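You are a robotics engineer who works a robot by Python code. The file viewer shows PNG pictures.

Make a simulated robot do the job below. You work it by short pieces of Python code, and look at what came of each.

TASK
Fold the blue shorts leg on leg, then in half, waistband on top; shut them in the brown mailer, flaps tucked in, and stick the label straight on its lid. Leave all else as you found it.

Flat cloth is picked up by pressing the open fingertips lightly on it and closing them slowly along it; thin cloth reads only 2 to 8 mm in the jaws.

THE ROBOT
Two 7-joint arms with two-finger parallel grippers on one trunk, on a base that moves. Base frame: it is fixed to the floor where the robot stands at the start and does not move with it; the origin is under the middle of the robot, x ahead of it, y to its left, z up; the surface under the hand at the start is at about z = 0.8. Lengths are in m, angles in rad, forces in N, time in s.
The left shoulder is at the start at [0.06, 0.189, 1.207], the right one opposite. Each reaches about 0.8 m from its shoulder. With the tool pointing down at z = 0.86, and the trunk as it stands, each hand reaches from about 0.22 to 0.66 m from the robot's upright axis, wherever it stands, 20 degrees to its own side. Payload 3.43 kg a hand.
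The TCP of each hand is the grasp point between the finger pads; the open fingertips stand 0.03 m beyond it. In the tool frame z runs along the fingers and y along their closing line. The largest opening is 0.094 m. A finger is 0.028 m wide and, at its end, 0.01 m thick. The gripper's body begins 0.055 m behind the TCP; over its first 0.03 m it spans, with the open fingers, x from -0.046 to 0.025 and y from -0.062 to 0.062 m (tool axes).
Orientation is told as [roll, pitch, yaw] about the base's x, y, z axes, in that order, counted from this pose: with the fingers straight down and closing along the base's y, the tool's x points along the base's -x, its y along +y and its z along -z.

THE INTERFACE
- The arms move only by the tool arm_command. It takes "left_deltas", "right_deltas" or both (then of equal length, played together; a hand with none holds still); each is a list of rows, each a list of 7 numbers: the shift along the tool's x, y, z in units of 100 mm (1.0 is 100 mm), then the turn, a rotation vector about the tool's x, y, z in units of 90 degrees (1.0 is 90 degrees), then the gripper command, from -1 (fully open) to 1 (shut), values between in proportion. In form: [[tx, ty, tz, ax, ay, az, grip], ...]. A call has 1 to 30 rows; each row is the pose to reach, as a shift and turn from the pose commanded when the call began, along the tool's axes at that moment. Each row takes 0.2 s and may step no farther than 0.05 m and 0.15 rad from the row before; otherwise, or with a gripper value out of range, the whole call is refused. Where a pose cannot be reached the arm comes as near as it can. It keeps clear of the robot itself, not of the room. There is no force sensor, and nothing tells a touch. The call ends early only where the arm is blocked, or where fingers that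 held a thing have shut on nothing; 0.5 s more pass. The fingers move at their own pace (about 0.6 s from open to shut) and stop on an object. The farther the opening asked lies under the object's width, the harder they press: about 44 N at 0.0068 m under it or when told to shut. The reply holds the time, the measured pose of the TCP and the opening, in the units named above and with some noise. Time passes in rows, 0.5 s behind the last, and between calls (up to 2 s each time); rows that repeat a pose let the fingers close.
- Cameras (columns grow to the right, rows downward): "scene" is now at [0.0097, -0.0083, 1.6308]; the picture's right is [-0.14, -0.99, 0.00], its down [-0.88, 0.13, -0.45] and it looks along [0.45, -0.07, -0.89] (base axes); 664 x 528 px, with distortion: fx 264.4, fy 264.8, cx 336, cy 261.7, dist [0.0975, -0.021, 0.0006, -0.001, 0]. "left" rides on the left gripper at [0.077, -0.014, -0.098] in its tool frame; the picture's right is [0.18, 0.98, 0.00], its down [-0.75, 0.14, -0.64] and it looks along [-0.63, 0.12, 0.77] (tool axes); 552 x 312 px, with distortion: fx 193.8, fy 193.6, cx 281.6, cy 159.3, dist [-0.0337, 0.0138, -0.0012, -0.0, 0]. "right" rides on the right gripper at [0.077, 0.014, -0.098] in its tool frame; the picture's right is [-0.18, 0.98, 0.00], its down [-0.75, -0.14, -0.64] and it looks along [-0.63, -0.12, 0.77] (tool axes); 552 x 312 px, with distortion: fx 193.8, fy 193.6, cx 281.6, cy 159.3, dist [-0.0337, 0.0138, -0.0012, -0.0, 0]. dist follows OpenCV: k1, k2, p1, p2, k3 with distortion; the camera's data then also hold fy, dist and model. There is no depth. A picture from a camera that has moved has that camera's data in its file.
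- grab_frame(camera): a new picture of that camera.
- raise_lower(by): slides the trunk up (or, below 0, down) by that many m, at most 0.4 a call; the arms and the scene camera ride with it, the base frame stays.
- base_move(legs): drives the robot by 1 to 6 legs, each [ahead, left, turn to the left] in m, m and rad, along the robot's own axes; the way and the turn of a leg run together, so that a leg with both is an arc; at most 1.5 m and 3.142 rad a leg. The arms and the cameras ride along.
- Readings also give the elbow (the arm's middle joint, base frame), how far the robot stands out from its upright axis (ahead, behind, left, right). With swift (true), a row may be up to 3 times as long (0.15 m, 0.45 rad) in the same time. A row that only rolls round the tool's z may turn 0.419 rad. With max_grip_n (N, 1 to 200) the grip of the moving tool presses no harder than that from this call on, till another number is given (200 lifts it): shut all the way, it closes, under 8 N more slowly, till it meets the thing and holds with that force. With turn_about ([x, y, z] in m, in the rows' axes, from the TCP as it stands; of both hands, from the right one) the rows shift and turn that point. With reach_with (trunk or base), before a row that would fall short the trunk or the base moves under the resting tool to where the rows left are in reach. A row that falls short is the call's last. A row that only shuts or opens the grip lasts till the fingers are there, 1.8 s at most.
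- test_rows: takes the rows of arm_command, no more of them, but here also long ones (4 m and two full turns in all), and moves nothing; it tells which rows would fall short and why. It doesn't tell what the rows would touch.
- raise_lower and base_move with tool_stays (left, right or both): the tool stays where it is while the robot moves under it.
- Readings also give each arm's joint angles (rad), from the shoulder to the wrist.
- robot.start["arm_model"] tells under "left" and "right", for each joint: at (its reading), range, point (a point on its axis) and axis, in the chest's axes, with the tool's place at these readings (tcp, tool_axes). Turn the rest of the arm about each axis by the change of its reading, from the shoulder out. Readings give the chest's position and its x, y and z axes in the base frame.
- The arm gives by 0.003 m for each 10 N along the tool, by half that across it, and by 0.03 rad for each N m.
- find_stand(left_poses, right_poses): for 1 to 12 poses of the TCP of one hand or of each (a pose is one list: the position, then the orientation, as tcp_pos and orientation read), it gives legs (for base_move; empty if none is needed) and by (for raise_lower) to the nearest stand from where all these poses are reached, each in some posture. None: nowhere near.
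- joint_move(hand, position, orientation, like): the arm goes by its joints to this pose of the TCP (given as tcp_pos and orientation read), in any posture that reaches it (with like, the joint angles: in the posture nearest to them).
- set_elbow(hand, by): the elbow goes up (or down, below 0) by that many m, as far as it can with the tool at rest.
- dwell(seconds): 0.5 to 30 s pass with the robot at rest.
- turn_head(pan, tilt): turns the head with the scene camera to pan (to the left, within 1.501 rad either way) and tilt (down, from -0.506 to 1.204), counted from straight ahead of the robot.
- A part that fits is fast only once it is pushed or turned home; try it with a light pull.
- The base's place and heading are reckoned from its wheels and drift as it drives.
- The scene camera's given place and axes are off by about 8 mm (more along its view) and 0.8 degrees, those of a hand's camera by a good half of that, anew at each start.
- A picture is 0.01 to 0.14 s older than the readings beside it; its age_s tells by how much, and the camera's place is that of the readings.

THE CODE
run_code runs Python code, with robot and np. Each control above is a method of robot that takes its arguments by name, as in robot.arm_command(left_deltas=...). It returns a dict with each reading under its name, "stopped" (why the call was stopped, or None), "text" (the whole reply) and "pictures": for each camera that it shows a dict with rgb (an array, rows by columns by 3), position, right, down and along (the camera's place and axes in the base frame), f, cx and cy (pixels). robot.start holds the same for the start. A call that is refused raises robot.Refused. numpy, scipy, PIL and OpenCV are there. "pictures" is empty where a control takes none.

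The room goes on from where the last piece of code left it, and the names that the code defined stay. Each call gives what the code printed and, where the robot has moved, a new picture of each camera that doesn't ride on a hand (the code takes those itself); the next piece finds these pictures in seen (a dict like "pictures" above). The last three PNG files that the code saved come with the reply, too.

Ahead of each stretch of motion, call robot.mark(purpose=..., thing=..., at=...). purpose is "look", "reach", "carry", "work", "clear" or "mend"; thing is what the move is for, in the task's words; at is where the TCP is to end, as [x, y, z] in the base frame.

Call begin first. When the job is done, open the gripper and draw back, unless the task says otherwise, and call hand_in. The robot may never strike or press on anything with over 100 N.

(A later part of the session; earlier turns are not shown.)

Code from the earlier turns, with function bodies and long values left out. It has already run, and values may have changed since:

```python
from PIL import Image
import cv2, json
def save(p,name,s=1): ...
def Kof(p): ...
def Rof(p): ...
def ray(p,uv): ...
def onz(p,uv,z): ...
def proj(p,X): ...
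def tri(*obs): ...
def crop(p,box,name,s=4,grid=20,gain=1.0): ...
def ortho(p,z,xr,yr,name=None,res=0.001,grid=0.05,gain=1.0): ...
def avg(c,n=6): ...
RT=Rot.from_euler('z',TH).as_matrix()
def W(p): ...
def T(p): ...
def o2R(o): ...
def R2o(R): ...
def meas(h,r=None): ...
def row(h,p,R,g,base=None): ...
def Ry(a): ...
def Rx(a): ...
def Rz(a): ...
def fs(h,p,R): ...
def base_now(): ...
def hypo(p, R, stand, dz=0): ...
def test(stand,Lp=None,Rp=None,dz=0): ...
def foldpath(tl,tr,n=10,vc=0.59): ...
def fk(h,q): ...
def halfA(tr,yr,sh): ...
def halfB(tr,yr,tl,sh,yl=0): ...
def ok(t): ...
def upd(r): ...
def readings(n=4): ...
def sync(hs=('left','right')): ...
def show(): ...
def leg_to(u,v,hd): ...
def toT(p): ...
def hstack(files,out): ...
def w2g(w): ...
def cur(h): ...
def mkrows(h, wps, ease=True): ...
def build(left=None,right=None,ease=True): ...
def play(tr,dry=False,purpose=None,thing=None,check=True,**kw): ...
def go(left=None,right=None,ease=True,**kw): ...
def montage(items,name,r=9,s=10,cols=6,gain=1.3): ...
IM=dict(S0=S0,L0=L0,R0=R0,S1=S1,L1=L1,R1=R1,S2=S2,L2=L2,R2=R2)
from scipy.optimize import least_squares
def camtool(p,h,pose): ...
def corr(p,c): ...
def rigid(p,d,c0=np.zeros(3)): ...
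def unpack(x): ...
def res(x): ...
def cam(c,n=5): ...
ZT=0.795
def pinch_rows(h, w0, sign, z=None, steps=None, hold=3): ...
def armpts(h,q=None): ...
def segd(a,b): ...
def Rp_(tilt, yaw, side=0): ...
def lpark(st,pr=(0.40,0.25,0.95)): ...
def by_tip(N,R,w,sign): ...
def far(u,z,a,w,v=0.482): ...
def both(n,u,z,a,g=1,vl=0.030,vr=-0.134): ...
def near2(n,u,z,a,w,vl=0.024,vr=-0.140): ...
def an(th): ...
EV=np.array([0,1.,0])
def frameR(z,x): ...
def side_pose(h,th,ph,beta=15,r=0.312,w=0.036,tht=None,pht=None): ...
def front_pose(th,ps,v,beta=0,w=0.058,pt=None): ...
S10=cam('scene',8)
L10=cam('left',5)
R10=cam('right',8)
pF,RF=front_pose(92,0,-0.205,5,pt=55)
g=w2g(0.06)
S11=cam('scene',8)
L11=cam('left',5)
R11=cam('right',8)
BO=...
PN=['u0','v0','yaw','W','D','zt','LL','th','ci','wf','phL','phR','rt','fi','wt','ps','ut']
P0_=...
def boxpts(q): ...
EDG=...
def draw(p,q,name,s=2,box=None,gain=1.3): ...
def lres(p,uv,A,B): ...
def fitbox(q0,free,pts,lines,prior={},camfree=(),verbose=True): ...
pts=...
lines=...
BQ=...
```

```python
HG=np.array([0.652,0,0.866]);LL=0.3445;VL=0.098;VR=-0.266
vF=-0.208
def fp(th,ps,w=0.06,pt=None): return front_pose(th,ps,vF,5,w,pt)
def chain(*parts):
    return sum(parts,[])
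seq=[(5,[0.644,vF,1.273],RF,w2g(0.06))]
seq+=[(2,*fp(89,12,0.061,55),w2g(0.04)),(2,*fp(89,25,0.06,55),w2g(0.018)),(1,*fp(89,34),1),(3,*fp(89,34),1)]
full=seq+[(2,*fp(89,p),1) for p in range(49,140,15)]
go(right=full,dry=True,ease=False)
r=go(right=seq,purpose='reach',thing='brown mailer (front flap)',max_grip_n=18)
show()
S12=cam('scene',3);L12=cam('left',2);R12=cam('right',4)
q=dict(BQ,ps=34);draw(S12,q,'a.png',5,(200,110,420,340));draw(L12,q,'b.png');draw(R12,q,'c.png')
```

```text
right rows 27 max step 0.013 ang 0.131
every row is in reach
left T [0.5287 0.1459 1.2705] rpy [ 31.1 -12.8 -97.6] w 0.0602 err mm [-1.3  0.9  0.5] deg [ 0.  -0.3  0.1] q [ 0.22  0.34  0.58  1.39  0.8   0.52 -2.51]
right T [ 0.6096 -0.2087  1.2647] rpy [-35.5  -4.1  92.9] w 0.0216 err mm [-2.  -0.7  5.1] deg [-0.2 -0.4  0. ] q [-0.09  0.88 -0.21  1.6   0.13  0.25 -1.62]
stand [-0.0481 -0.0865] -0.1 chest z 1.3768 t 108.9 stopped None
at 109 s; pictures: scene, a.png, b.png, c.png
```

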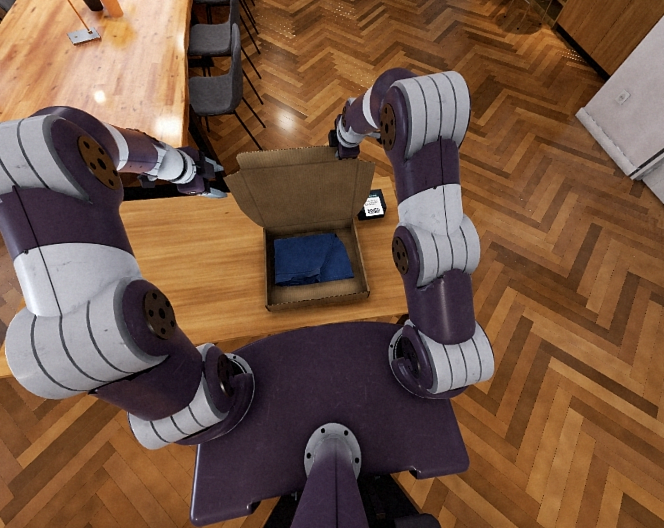

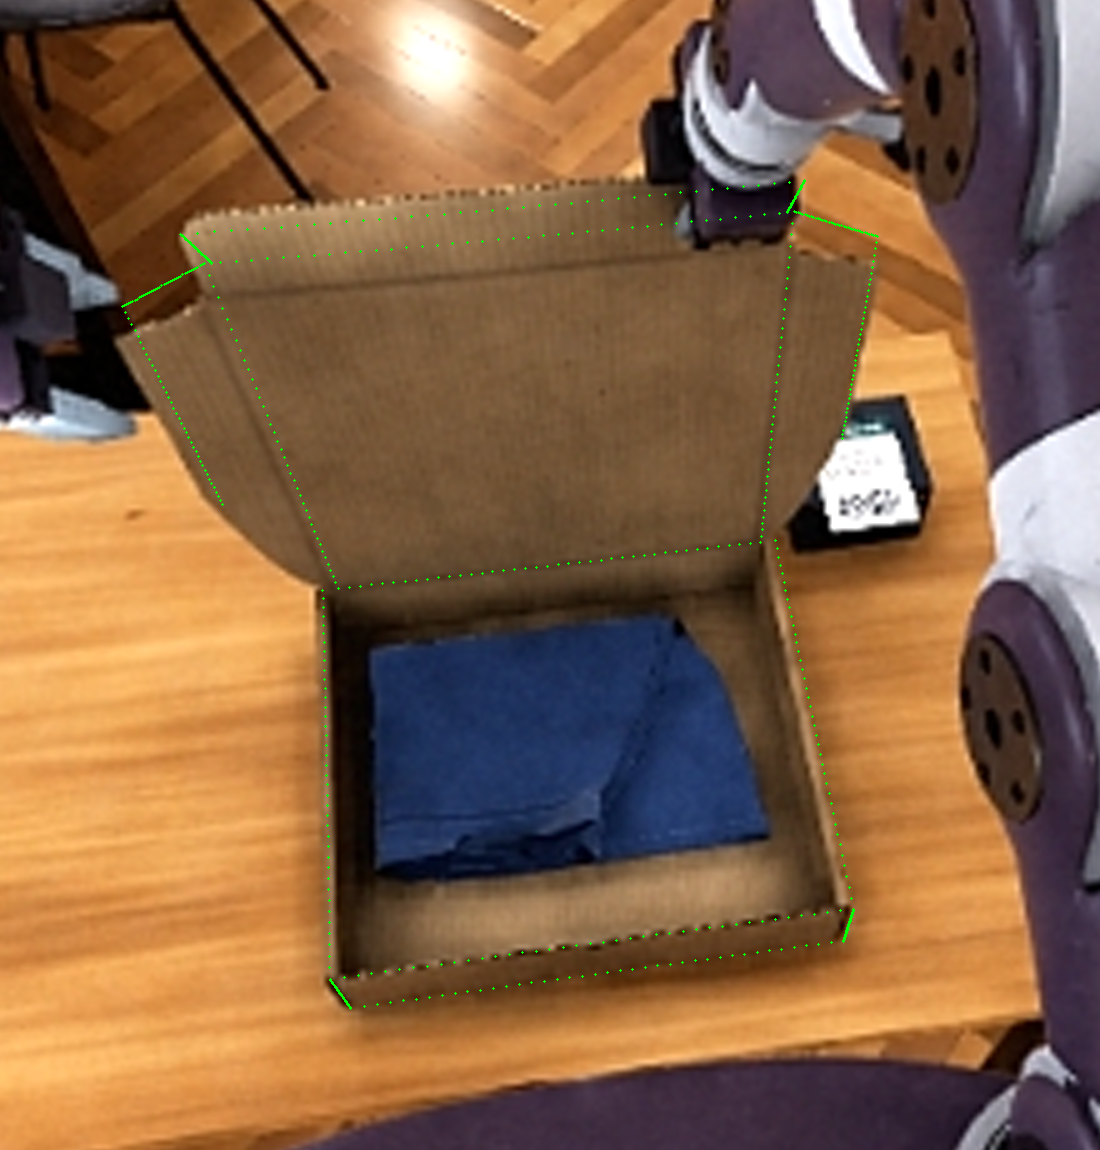

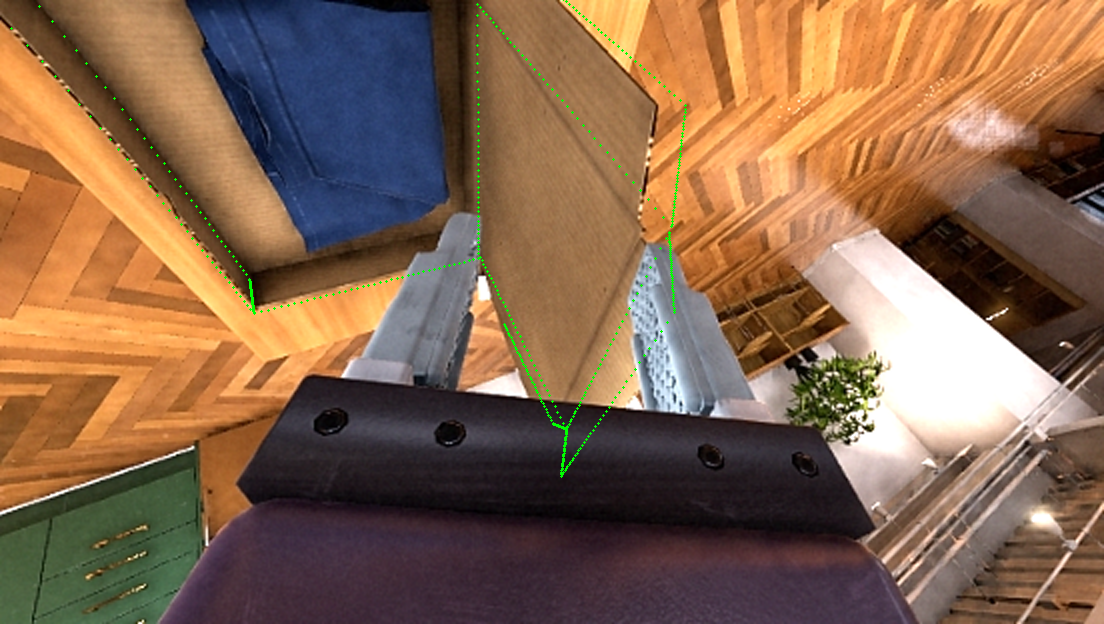

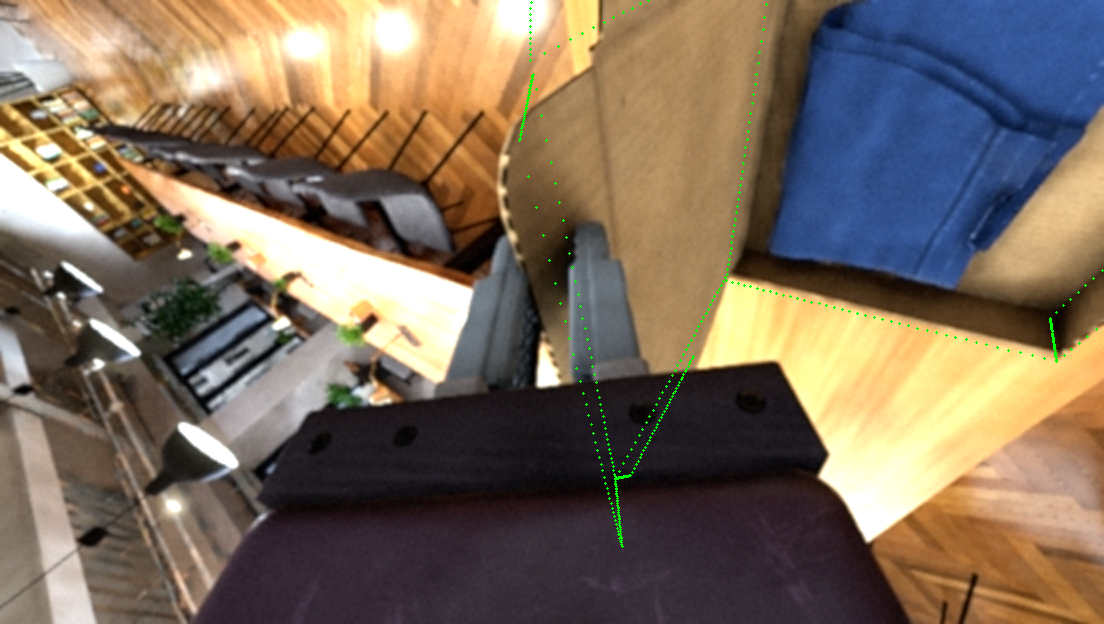

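```python
IM.update(S12=S12,L12=L12,R12=R12)
pts=[('Ltip','L12',(328,52)),('Ltip','S12',(222.5,178)),('Rtip','S12',(374,162.5)),('lidFR','R12',(296,33)),('lidFL','S12',(240,169.8))]
lines=[('ftL','ftR','R12',[(254,105),(277,185)]),('ftL','ftR','S12',[(260,151.2),(320,146.2)]),('cL','cR','R12',[(299,60),(304,120)]),('cL','cR','S12',[(270,167.3),(330,162.2)]),('cL','cR','L12',[(287,195),(310,145)])]
q=fitbox(BQ,['th','ps'],pts,lines,camfree=['S12','L12','R12'])
o=boxpts(q);E=(o['ftL']+o['ftR'])/2;E[1]=vF
p,R=meas('right');p=T(p);R=RT.T@R
print('edge',E,'in tool',R.T@(E-p),'crease in tool',R.T@((o['cL']+o['cR'])/2*[1,0,1]+[0,vF,0]-p))
crop(R12,(220,0,360,200),'c.png',6,gain=1.6)
```

```text
{'th': 85.2974, 'ps': 4.2332} cost 8.9 38
[ 0.8  0.5 -0.4 -0.6  0.7  0.4 -0.3  0.1  0.4 -0.5  1.1 -1.1 -1.  -0.8
  0.4 -1.5  0.4  0.9 -0.6 -1.3]
edge [ 0.6139 -0.208   1.2725] in tool [-0.001  -0.0081 -0.0038] crease in tool [0.0039 0.0204 0.053 ]
at 109 s; pictures: c.png
```

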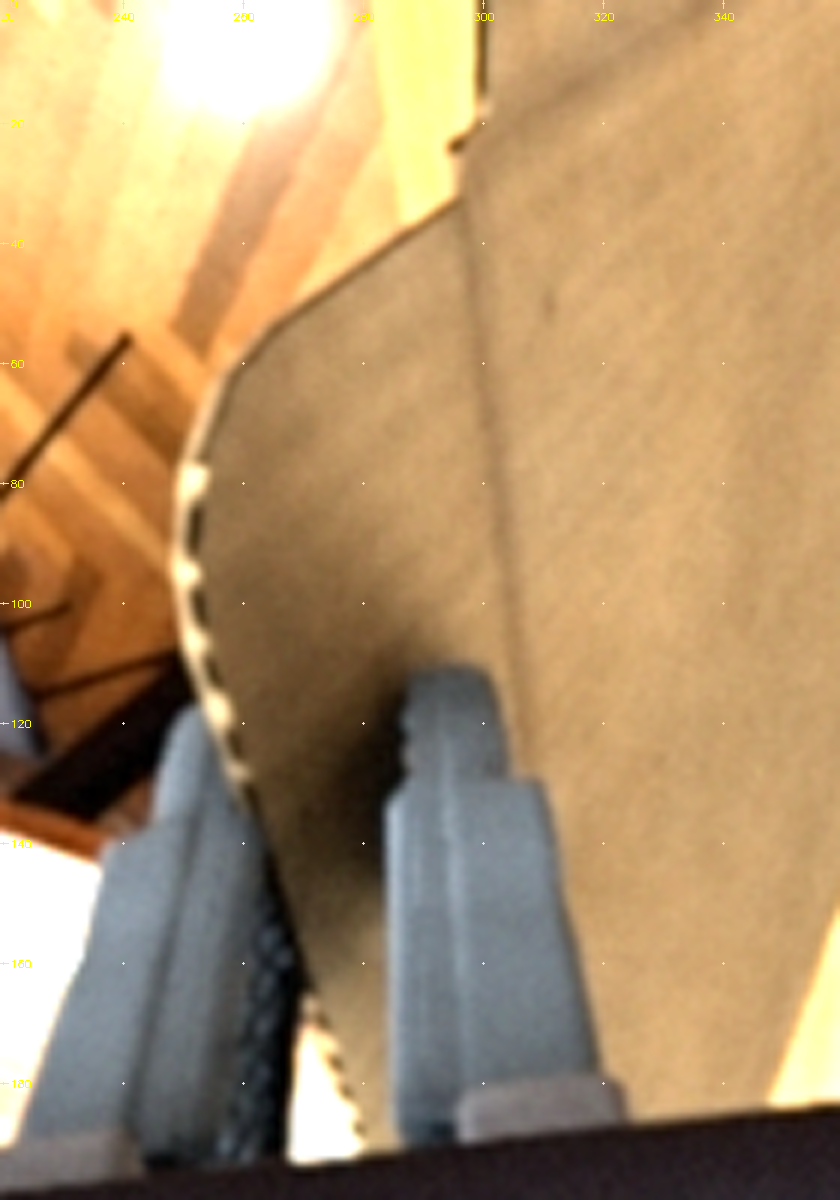

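```python
rows=[]
for t in np.linspace(0,1,7):
    th=85.3+(74-85.3)*t; ps=4.2*(1-t); pt=55+(74-55)*t
    E,_=front_pose(th,ps,vF,5,0.0645); _,R=front_pose(th,ps,vF,5,pt=pt)
    w=0.003+0.0365*np.tan(np.radians(th-ps-pt))
    rows.append((E-R@np.array([0,-w/2+0.0015,-0.004]),R,1))
rows+=[rows[-1]]
print(rows[0][0],p)
tail=[(*fp(74+14*min(1,ps/60),ps),1) for ps in np.arange(7,137,7.)]
play({'right':rows+tail},dry=True)
r=play({'right':rows},purpose='mend',thing='brown mailer (front flap)')
show()
S12=cam('scene',3);L12=cam('left',2);R12=cam('right',4)
q=dict(BQ,th=74,ps=0);draw(S12,q,'a.png',5,(200,110,420,340));draw(L12,q,'b.png');draw(R12,q,'c.png')
```

```text
[ 0.6088 -0.2077  1.2647] [ 0.6096 -0.2087  1.2647]
right rows 27 max step 0.012 ang 0.122
every row is in reach
left T [0.5291 0.1457 1.2704] rpy [ 31.  -12.8 -97.6] w 0.0602 err mm [-0.9  0.7  0.4] deg [ 0.1 -0.2  0.1] q [ 0.22  0.34  0.58  1.39  0.8   0.52 -2.51]
right T [ 0.5389 -0.2082  1.2577] rpy [-16.1  -4.7  91.2] w 0.0024 err mm [-1.5 -0.6  2.4] deg [-0.1 -0.  -0.2] q [-0.1   0.81 -0.2   1.63  0.1   0.61 -1.55]
stand [-0.0481 -0.0865] -0.1 chest z 1.3768 t 111.4 stopped None
at 111 s; pictures: scene, a.png, b.png, c.png
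```

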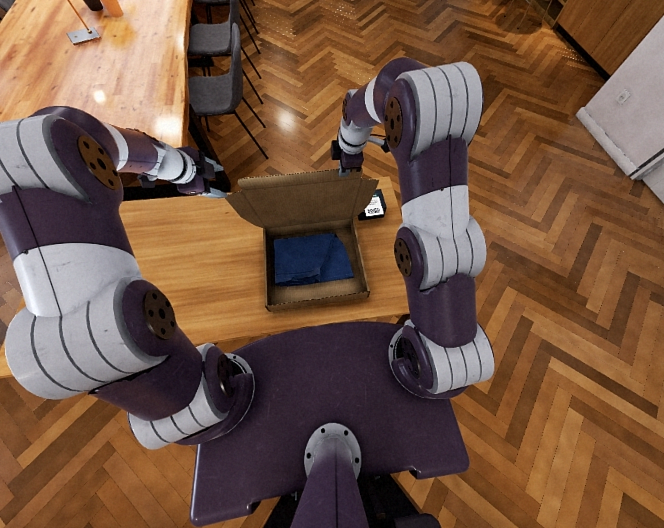

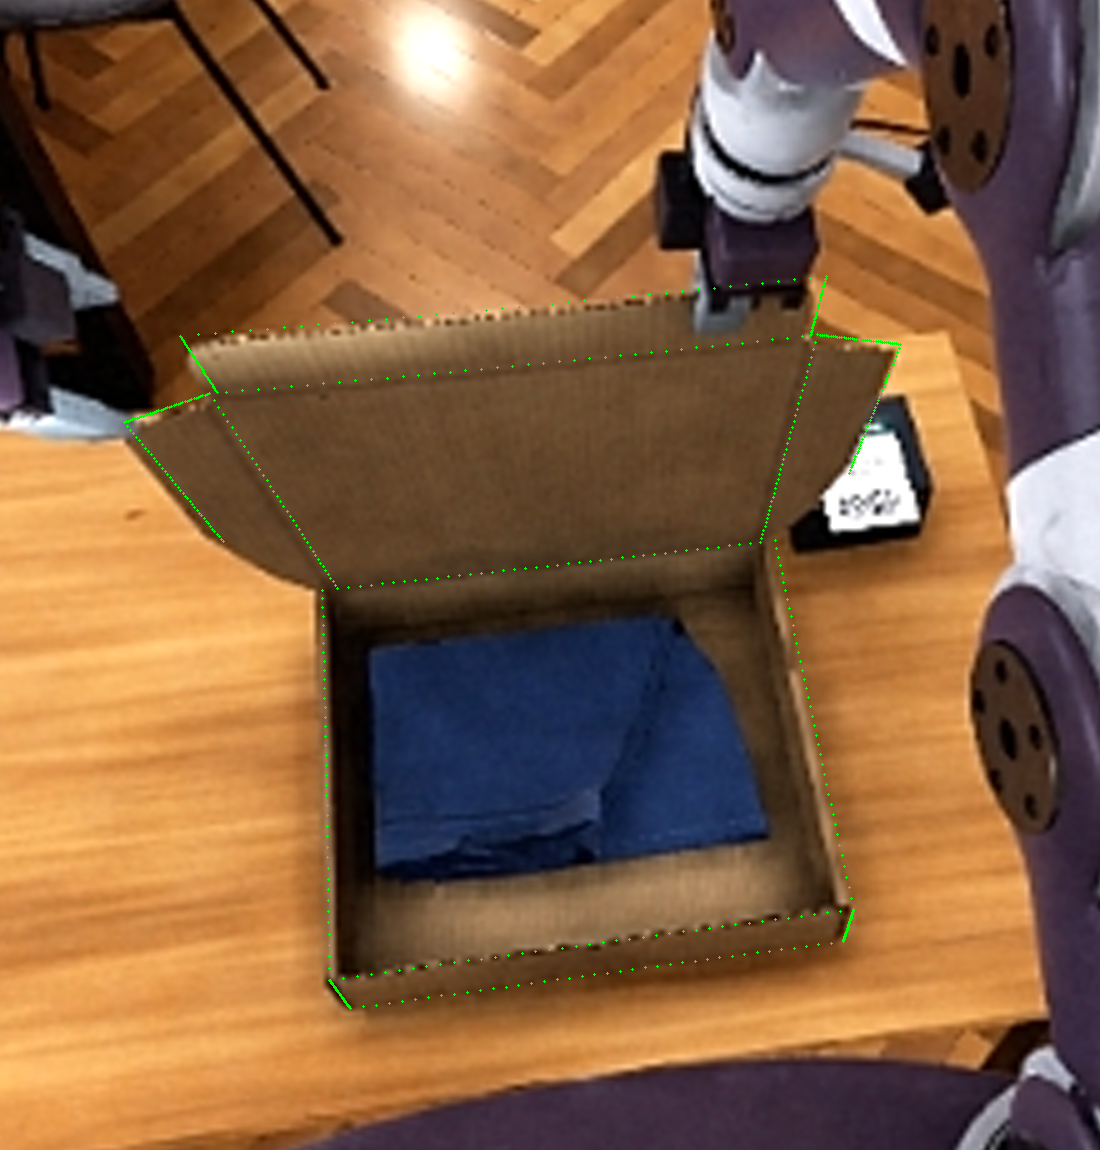

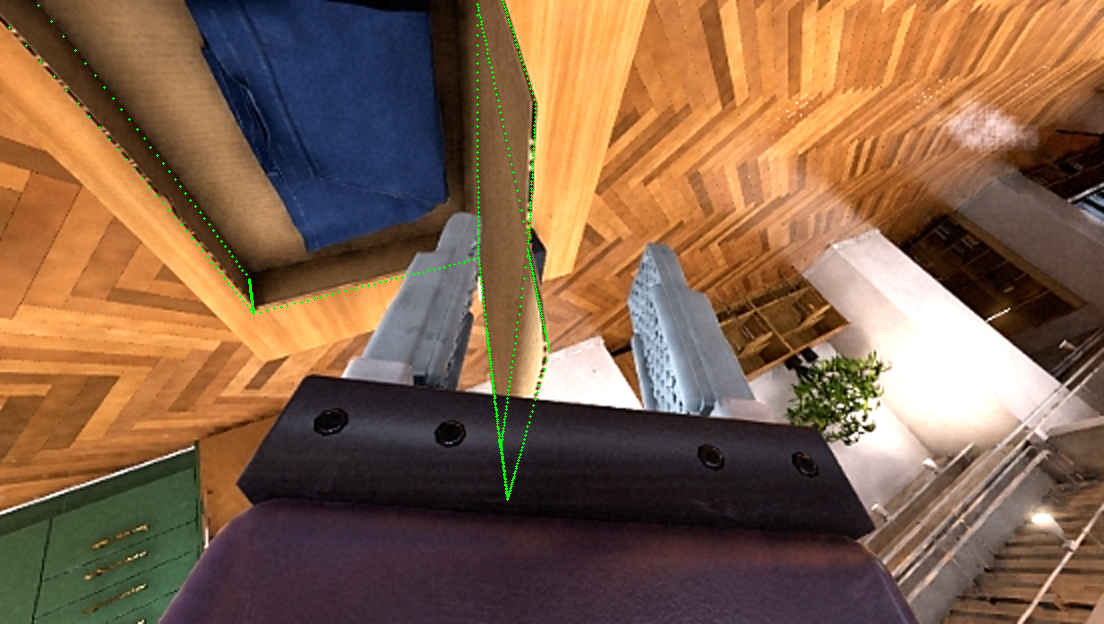

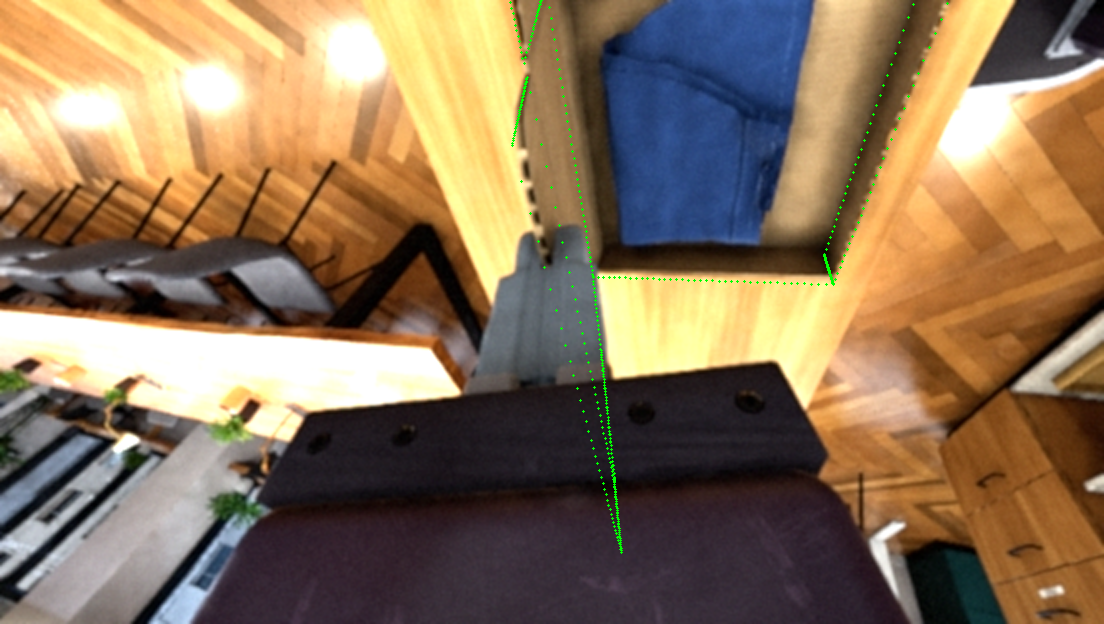

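```python
tail=[(*fp(74+14*min(1,ps/70),ps,0.063),1) for ps in np.arange(7,137,7.)]
r=play({'right':tail[:10]},purpose='work',thing='brown mailer (front flap)')
show()
S12=cam('scene',3);L12=cam('left',2);R12=cam('right',4)
q=dict(BQ,th=88,ps=70);draw(S12,q,'a.png',5,(200,110,420,340));draw(L12,q,'b.png');draw(R12,q,'c.png')
```

```text
left T [0.5296 0.1458 1.2701] rpy [ 31.  -12.8 -97.6] w 0.0602 err mm [-0.4  0.8  0.1] deg [ 0.1 -0.2  0.1] q [ 0.22  0.36  0.51  1.44  0.81  0.52 -2.51]
right T [ 0.5789 -0.2071  1.2314] rpy [-72.   -1.8  95. ] w 0.0037 err mm [-1.2  0.9  1.6] deg [ 0.2 -0.   0.3] q [-0.12  0.47  0.78  1.49  0.03 -0.86 -1.55]
stand [-0.0481 -0.0865] -0.1 chest z 1.373 t 114.2 stopped None
at 114 s; pictures: scene, a.png, b.png, c.png
```

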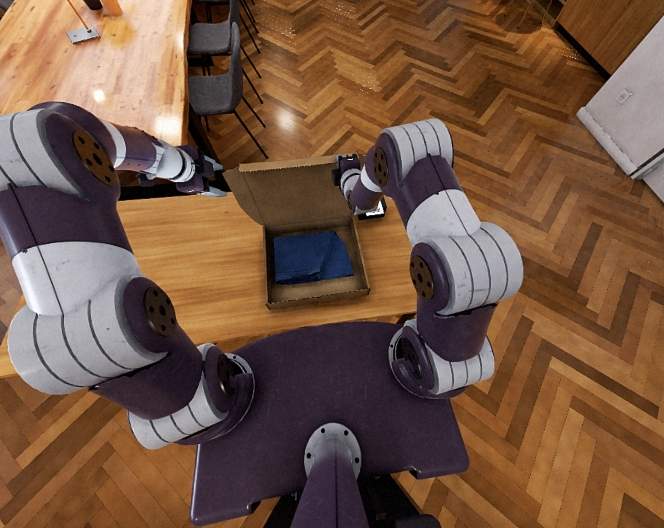

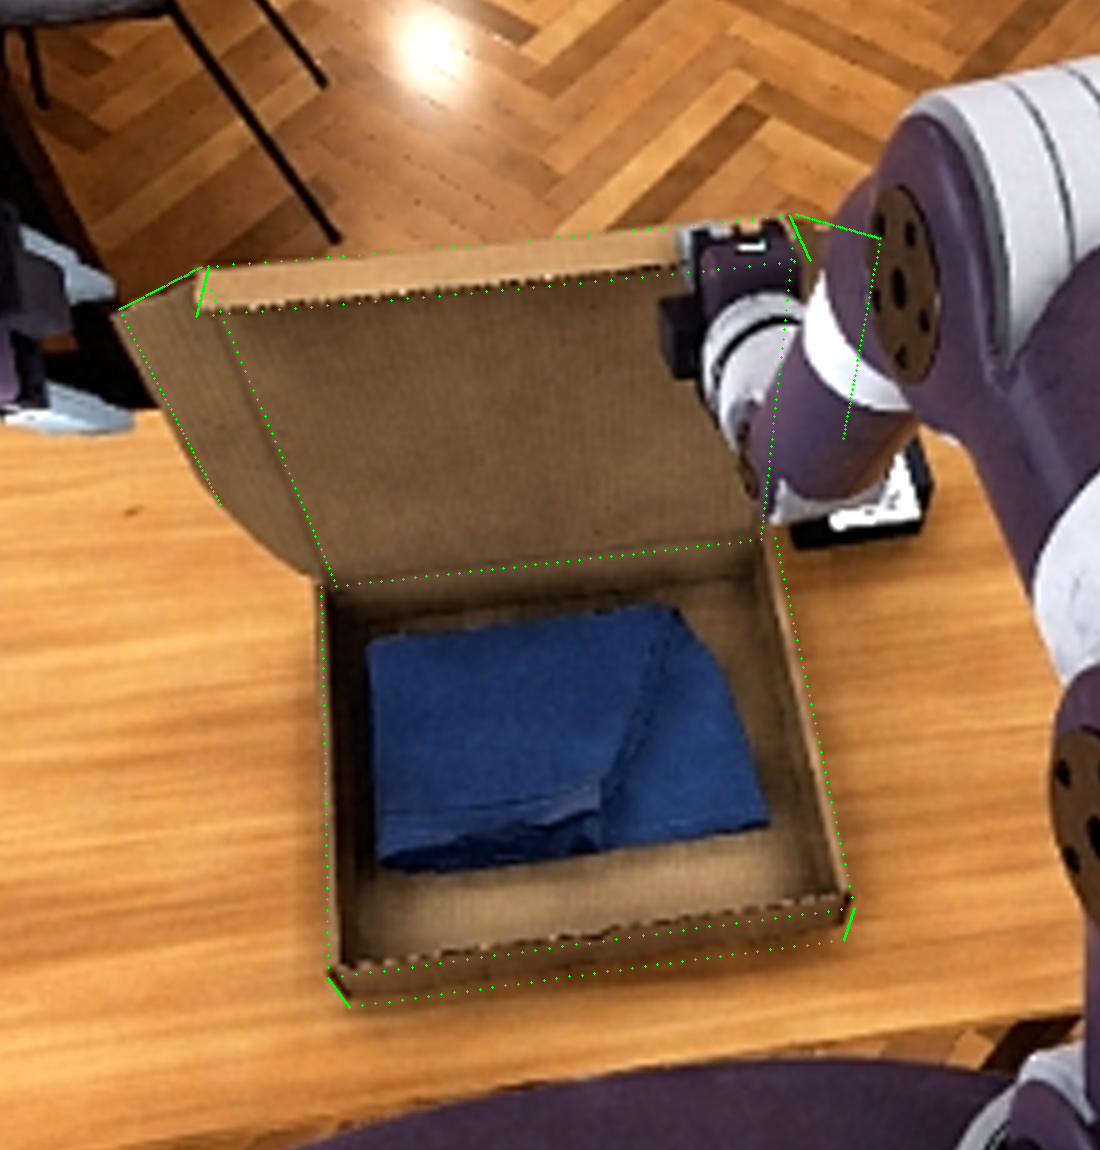

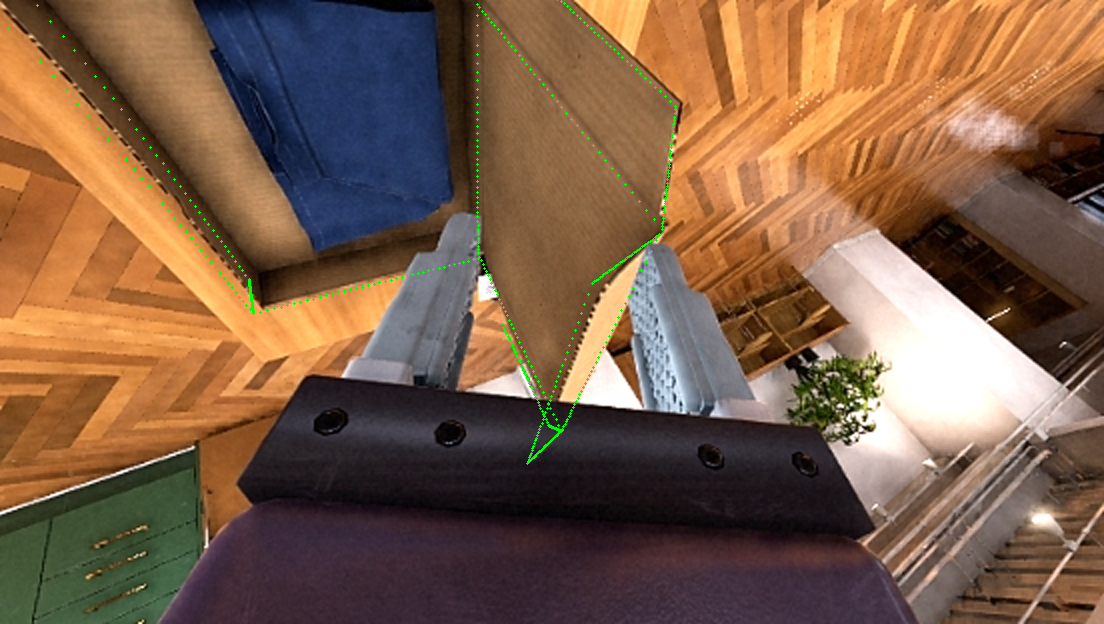

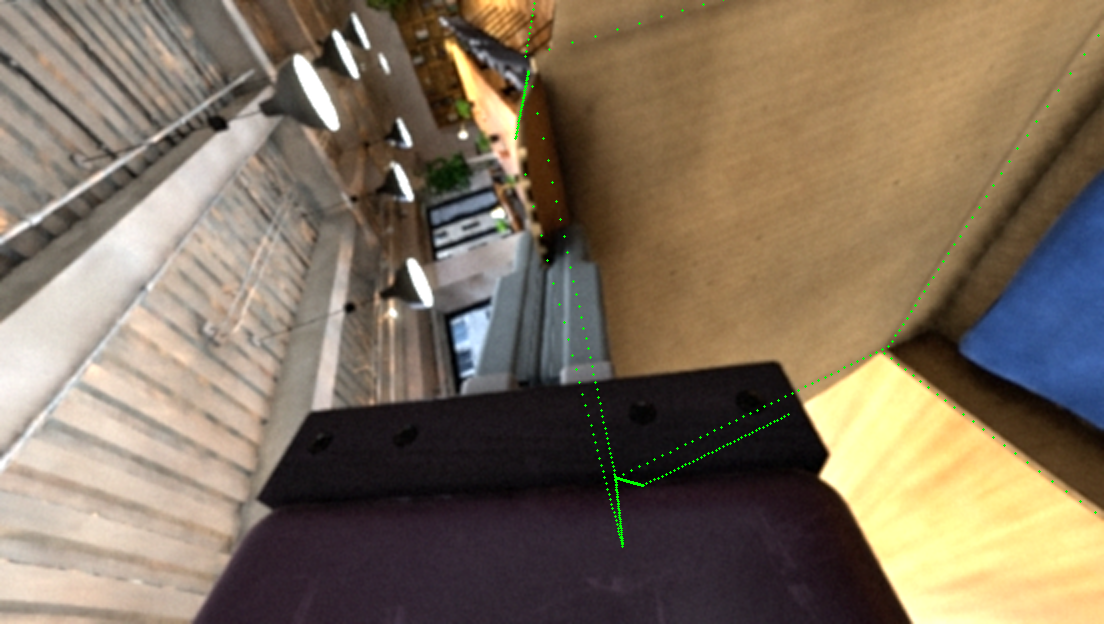

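```python
tail=[(*fp(88,ps,0.063),1) for ps in np.arange(77,134,7.)]
r=play({'right':tail},purpose='work',thing='brown mailer (front flap)')
show()
L12=cam('left',2);q=dict(BQ,th=88,ps=133);draw(L12,q,'a.png')
rows=[(*fp(88,133-4*i,0.063+0.002*i),w2g(0.012*i+0.004)) for i in range(1,6)]
r=play({'right':rows},purpose='clear',thing='brown mailer (front flap)')
show()
S12=cam('scene',3);L12=cam('left',2);R12=cam('right',4)
q=dict(BQ,th=88,ps=90);draw(L12,q,'b.png');draw(R12,q,'c.png')
```

```text
left T [0.5298 0.1454 1.2702] rpy [ 31.  -12.8 -97.6] w 0.0602 err mm [-0.2  0.4  0.2] deg [ 0.1 -0.2  0.1] q [ 0.22  0.36  0.51  1.44  0.81  0.52 -2.52]
right T [ 0.5946 -0.2077  1.1638] rpy [-134.2    3.3   93.8] w 0.0036 err mm [-0.8  0.3 -1.9] deg [0.5 0.6 0.2] q [-0.1   1.66  0.52  0.44 -0.01 -1.82 -1.64]
stand [-0.0481 -0.0865] -0.1 chest z 1.3731 t 116.5 stopped None
left T [0.5291 0.1459 1.2703] rpy [ 31.  -12.8 -97.6] w 0.0602 err mm [-0.9  0.9  0.3] deg [ 0.1 -0.2  0.1] q [ 0.22  0.36  0.51  1.44  0.81  0.52 -2.51]
right T [ 0.5718 -0.2077  1.179 ] rpy [-114.7    2.2   94.5] w 0.0642 err mm [-2.   0.3 -0.4] deg [-0.1  0.2 -0. ] q [-0.12  1.1   0.89  0.9   0.03 -1.75 -1.62]
stand [-0.0481 -0.0865] -0.1 chest z 1.373 t 118.0 stopped None
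at 118 s; pictures: scene, a.png, b.png, c.png
```

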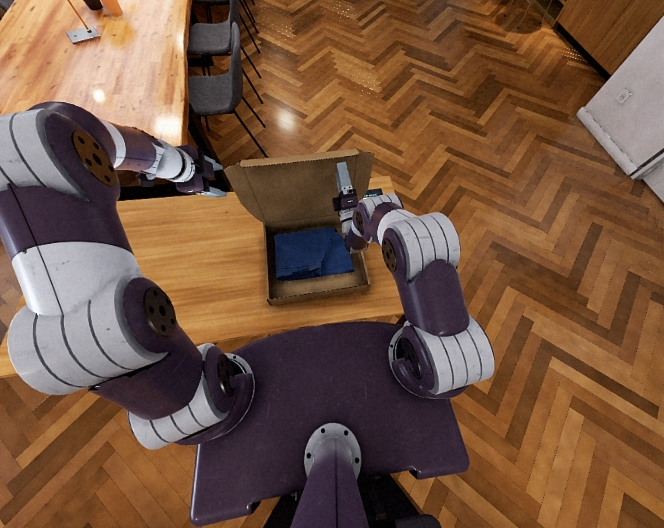

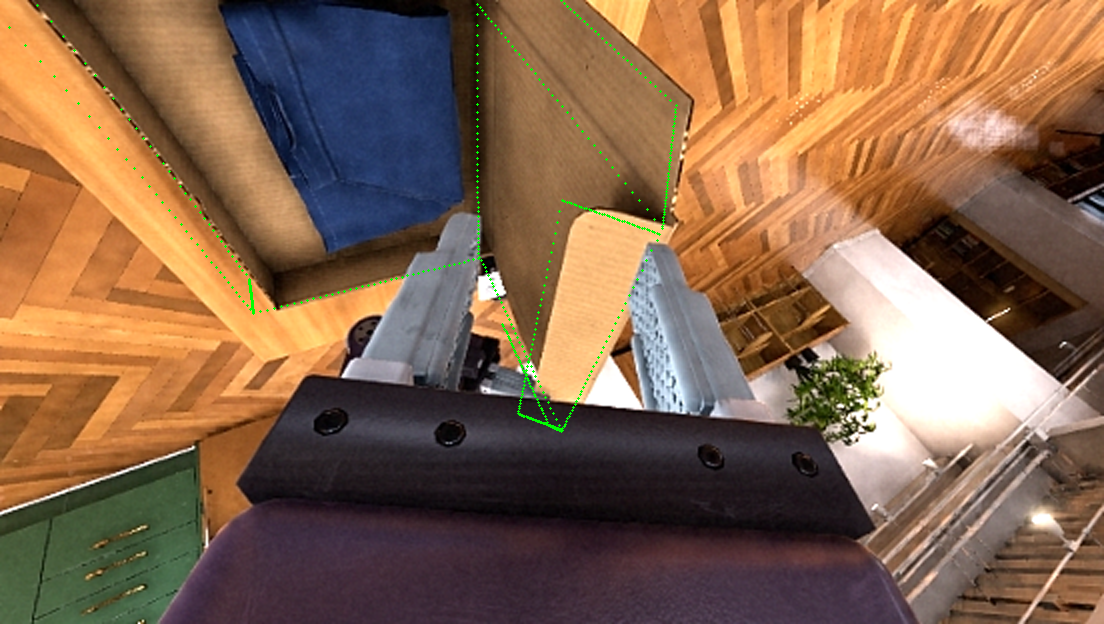

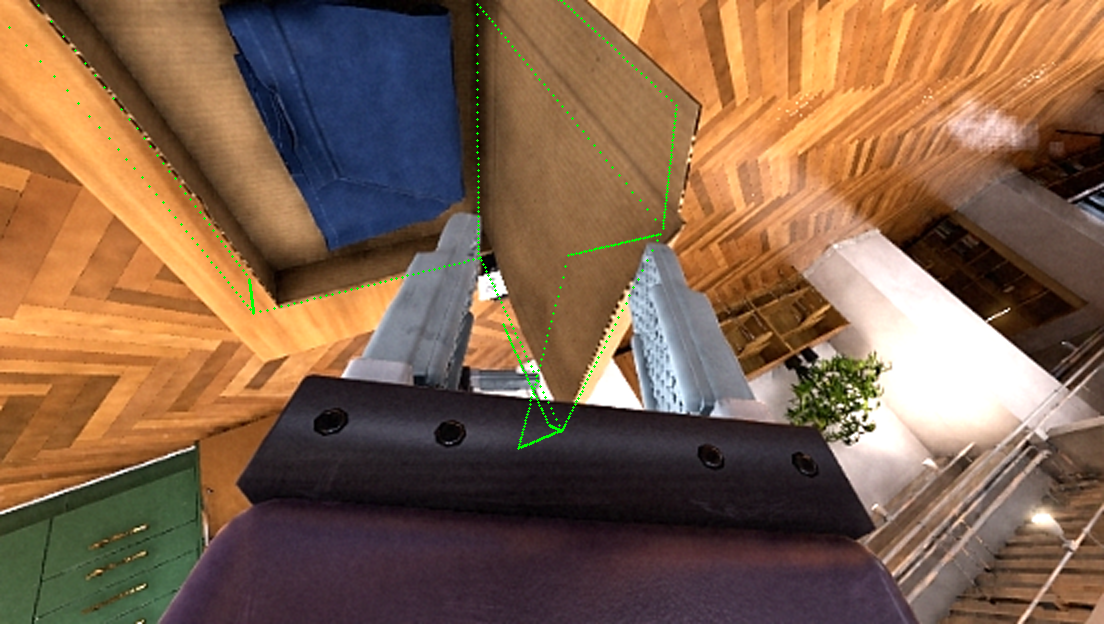

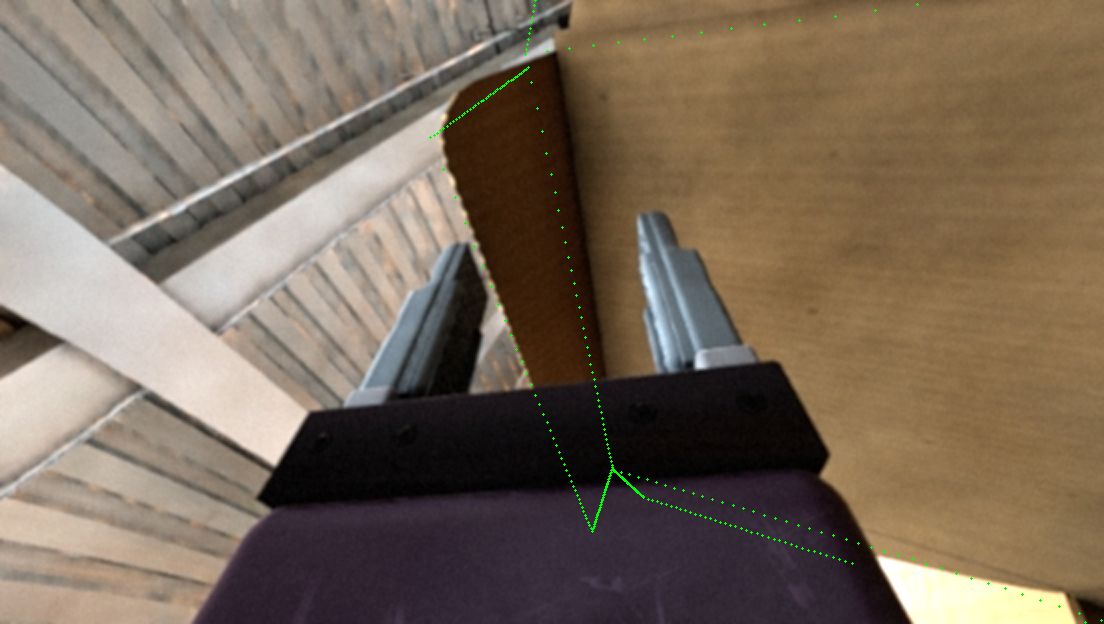

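```python
S12=cam('scene',8);L12=cam('left',4);R12=cam('right',6)
IM.update(S12=S12,L12=L12,R12=R12)
crop(S12,(210,135,400,320),'a.png',6,gain=1.4,grid=10);crop(L12,(100,0,370,210),'b.png',4,gain=1.5,grid=10);crop(R12,(200,0,360,200),'c.png',5,gain=1.6,grid=10)
```

```text
at 118 s; pictures: a.png, b.png, c.png
```

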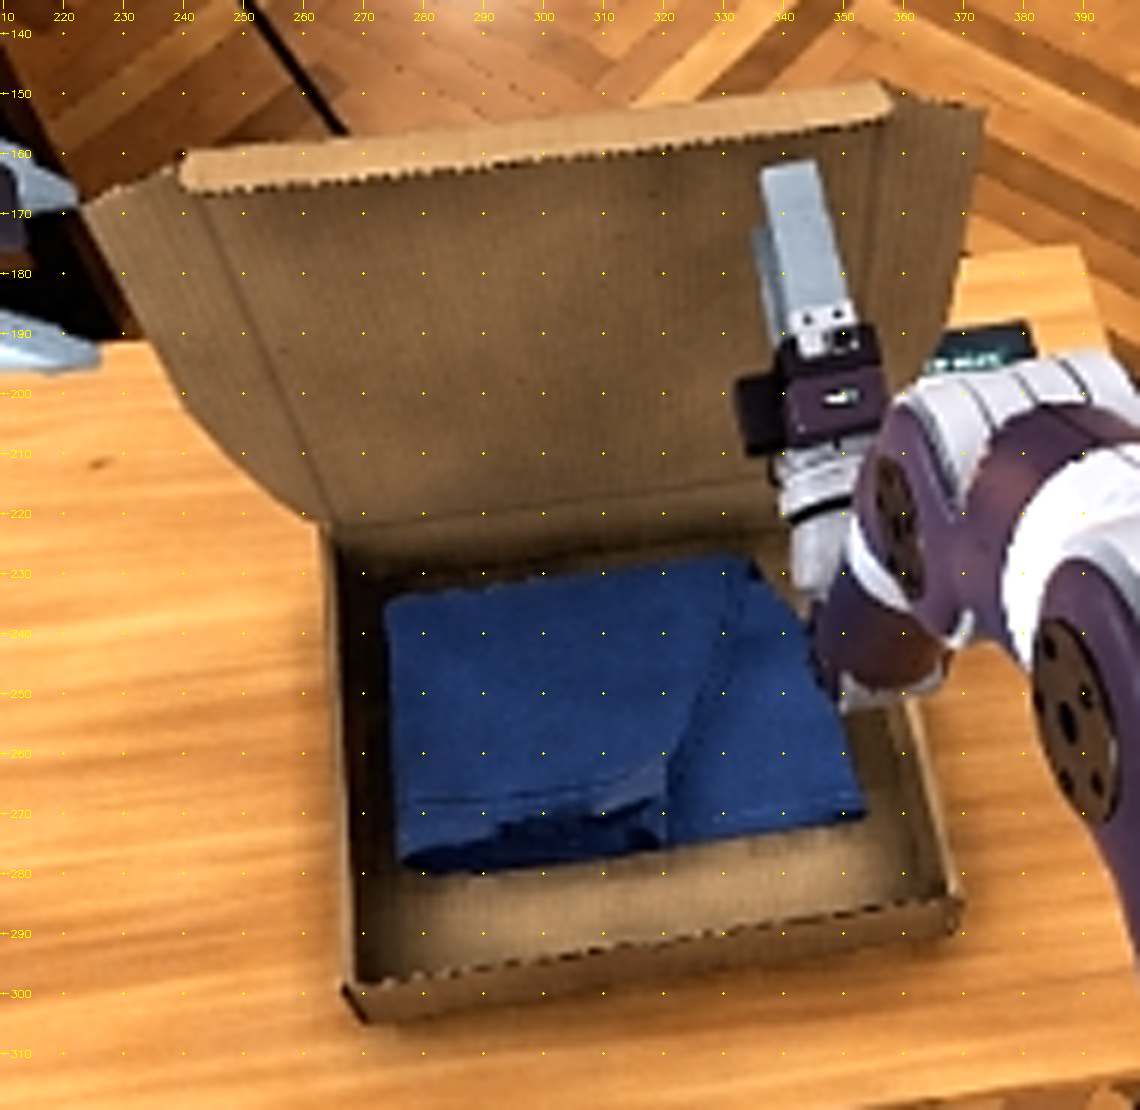

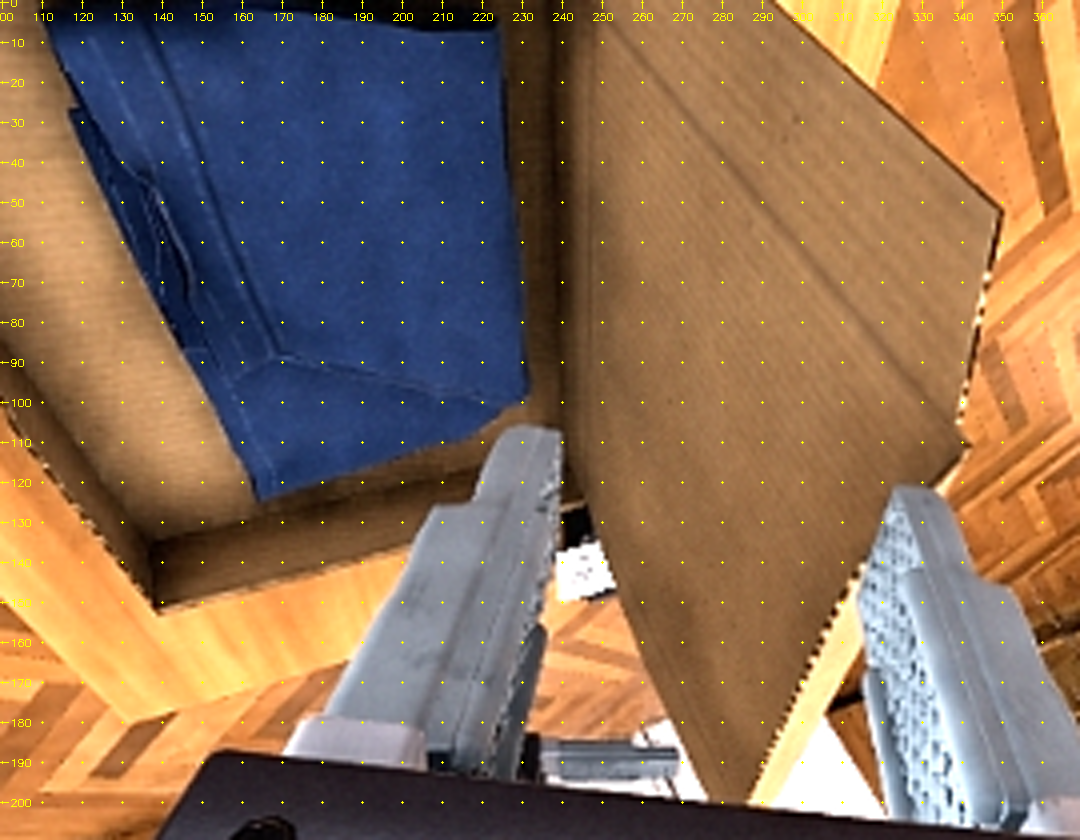

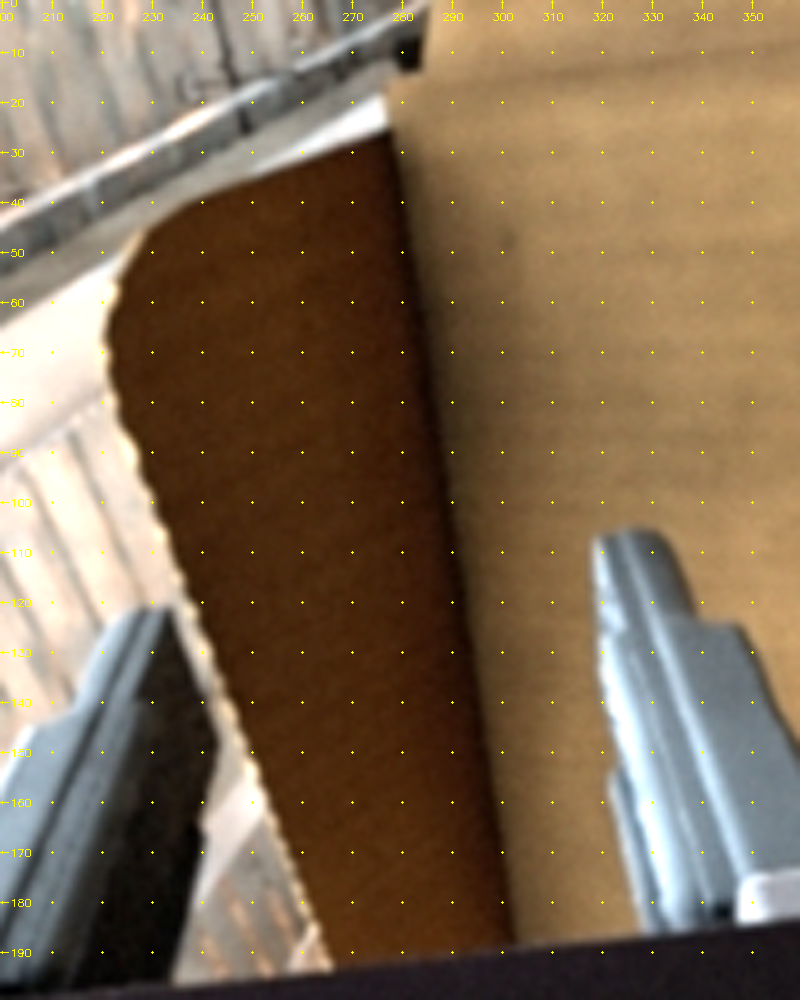

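```python
pts=[('FLtop','S12',(266.3,299.5)),('FRtop','S12',(370.5,284)),('FRtop','L12',(139.5,153)),('BLtop','S12',(262.3,221.5)),('FLbot','S12',(270.3,305)),('FRbot','S12',(367.7,290.5)),
('Ltip','S12',(223,168.5)),('Ltip','L12',(349,51.5)),('Rtip','S12',(373.7,153)),('lidFR','R12',(277.5,25.5))]
lines=[('ftL','ftR','R12',[(223.5,81),(246,145),(265,191)]),('ftL','ftR','S12',[(260,165.3),(330,158)]),('ftL','ftR','L12',[(289,196),(308,153)]),('cL','cR','R12',[(284,65),(301,180)]),
('hL','cL','L12',[(254,9),(290,50),(330,97)]),('hL','hR','S12',[(290,220),(330,215.5)]),('hL','hR','L12',[(246.5,20),(246.5,90)]),('hR','cR','S12',[(355,165),(354,183)])]
BQ2=fitbox(BQ,['u0','v0','yaw','th','ps','phL','phR'],pts,lines,prior={'phR':(-2,3),'phL':(-2,3)},camfree=['S12','L12','R12'])
draw(S12,BQ2,'a.png',5,(200,110,420,340));draw(L12,BQ2,'b.png');draw(R12,BQ2,'c.png')
```

```text
{'u0': 0.3332, 'v0': -0.0907, 'yaw': 1.0319, 'th': 87.2442, 'ps': 63.8635, 'phL': -1.3227, 'phR': -0.911} cost 11.7 58
[ 0.2  0.1 -0.8 -0.  -0.6  2.1  1.2  2.4  0.3  0.9  0.3  0.3  0.2 -0.7
 -0.2 -0.3 -0.1 -0.3  0.2 -0.1  0.9 -1.3  0.6  0.8  0.5 -0.7 -0.1  0.3
 -0.6  0.7 -0.  -0.1  0.   0.6  1.7  0.6 -0.2  1.1  0.4  0.2]
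at 118 s; pictures: a.png, b.png, c.png
```

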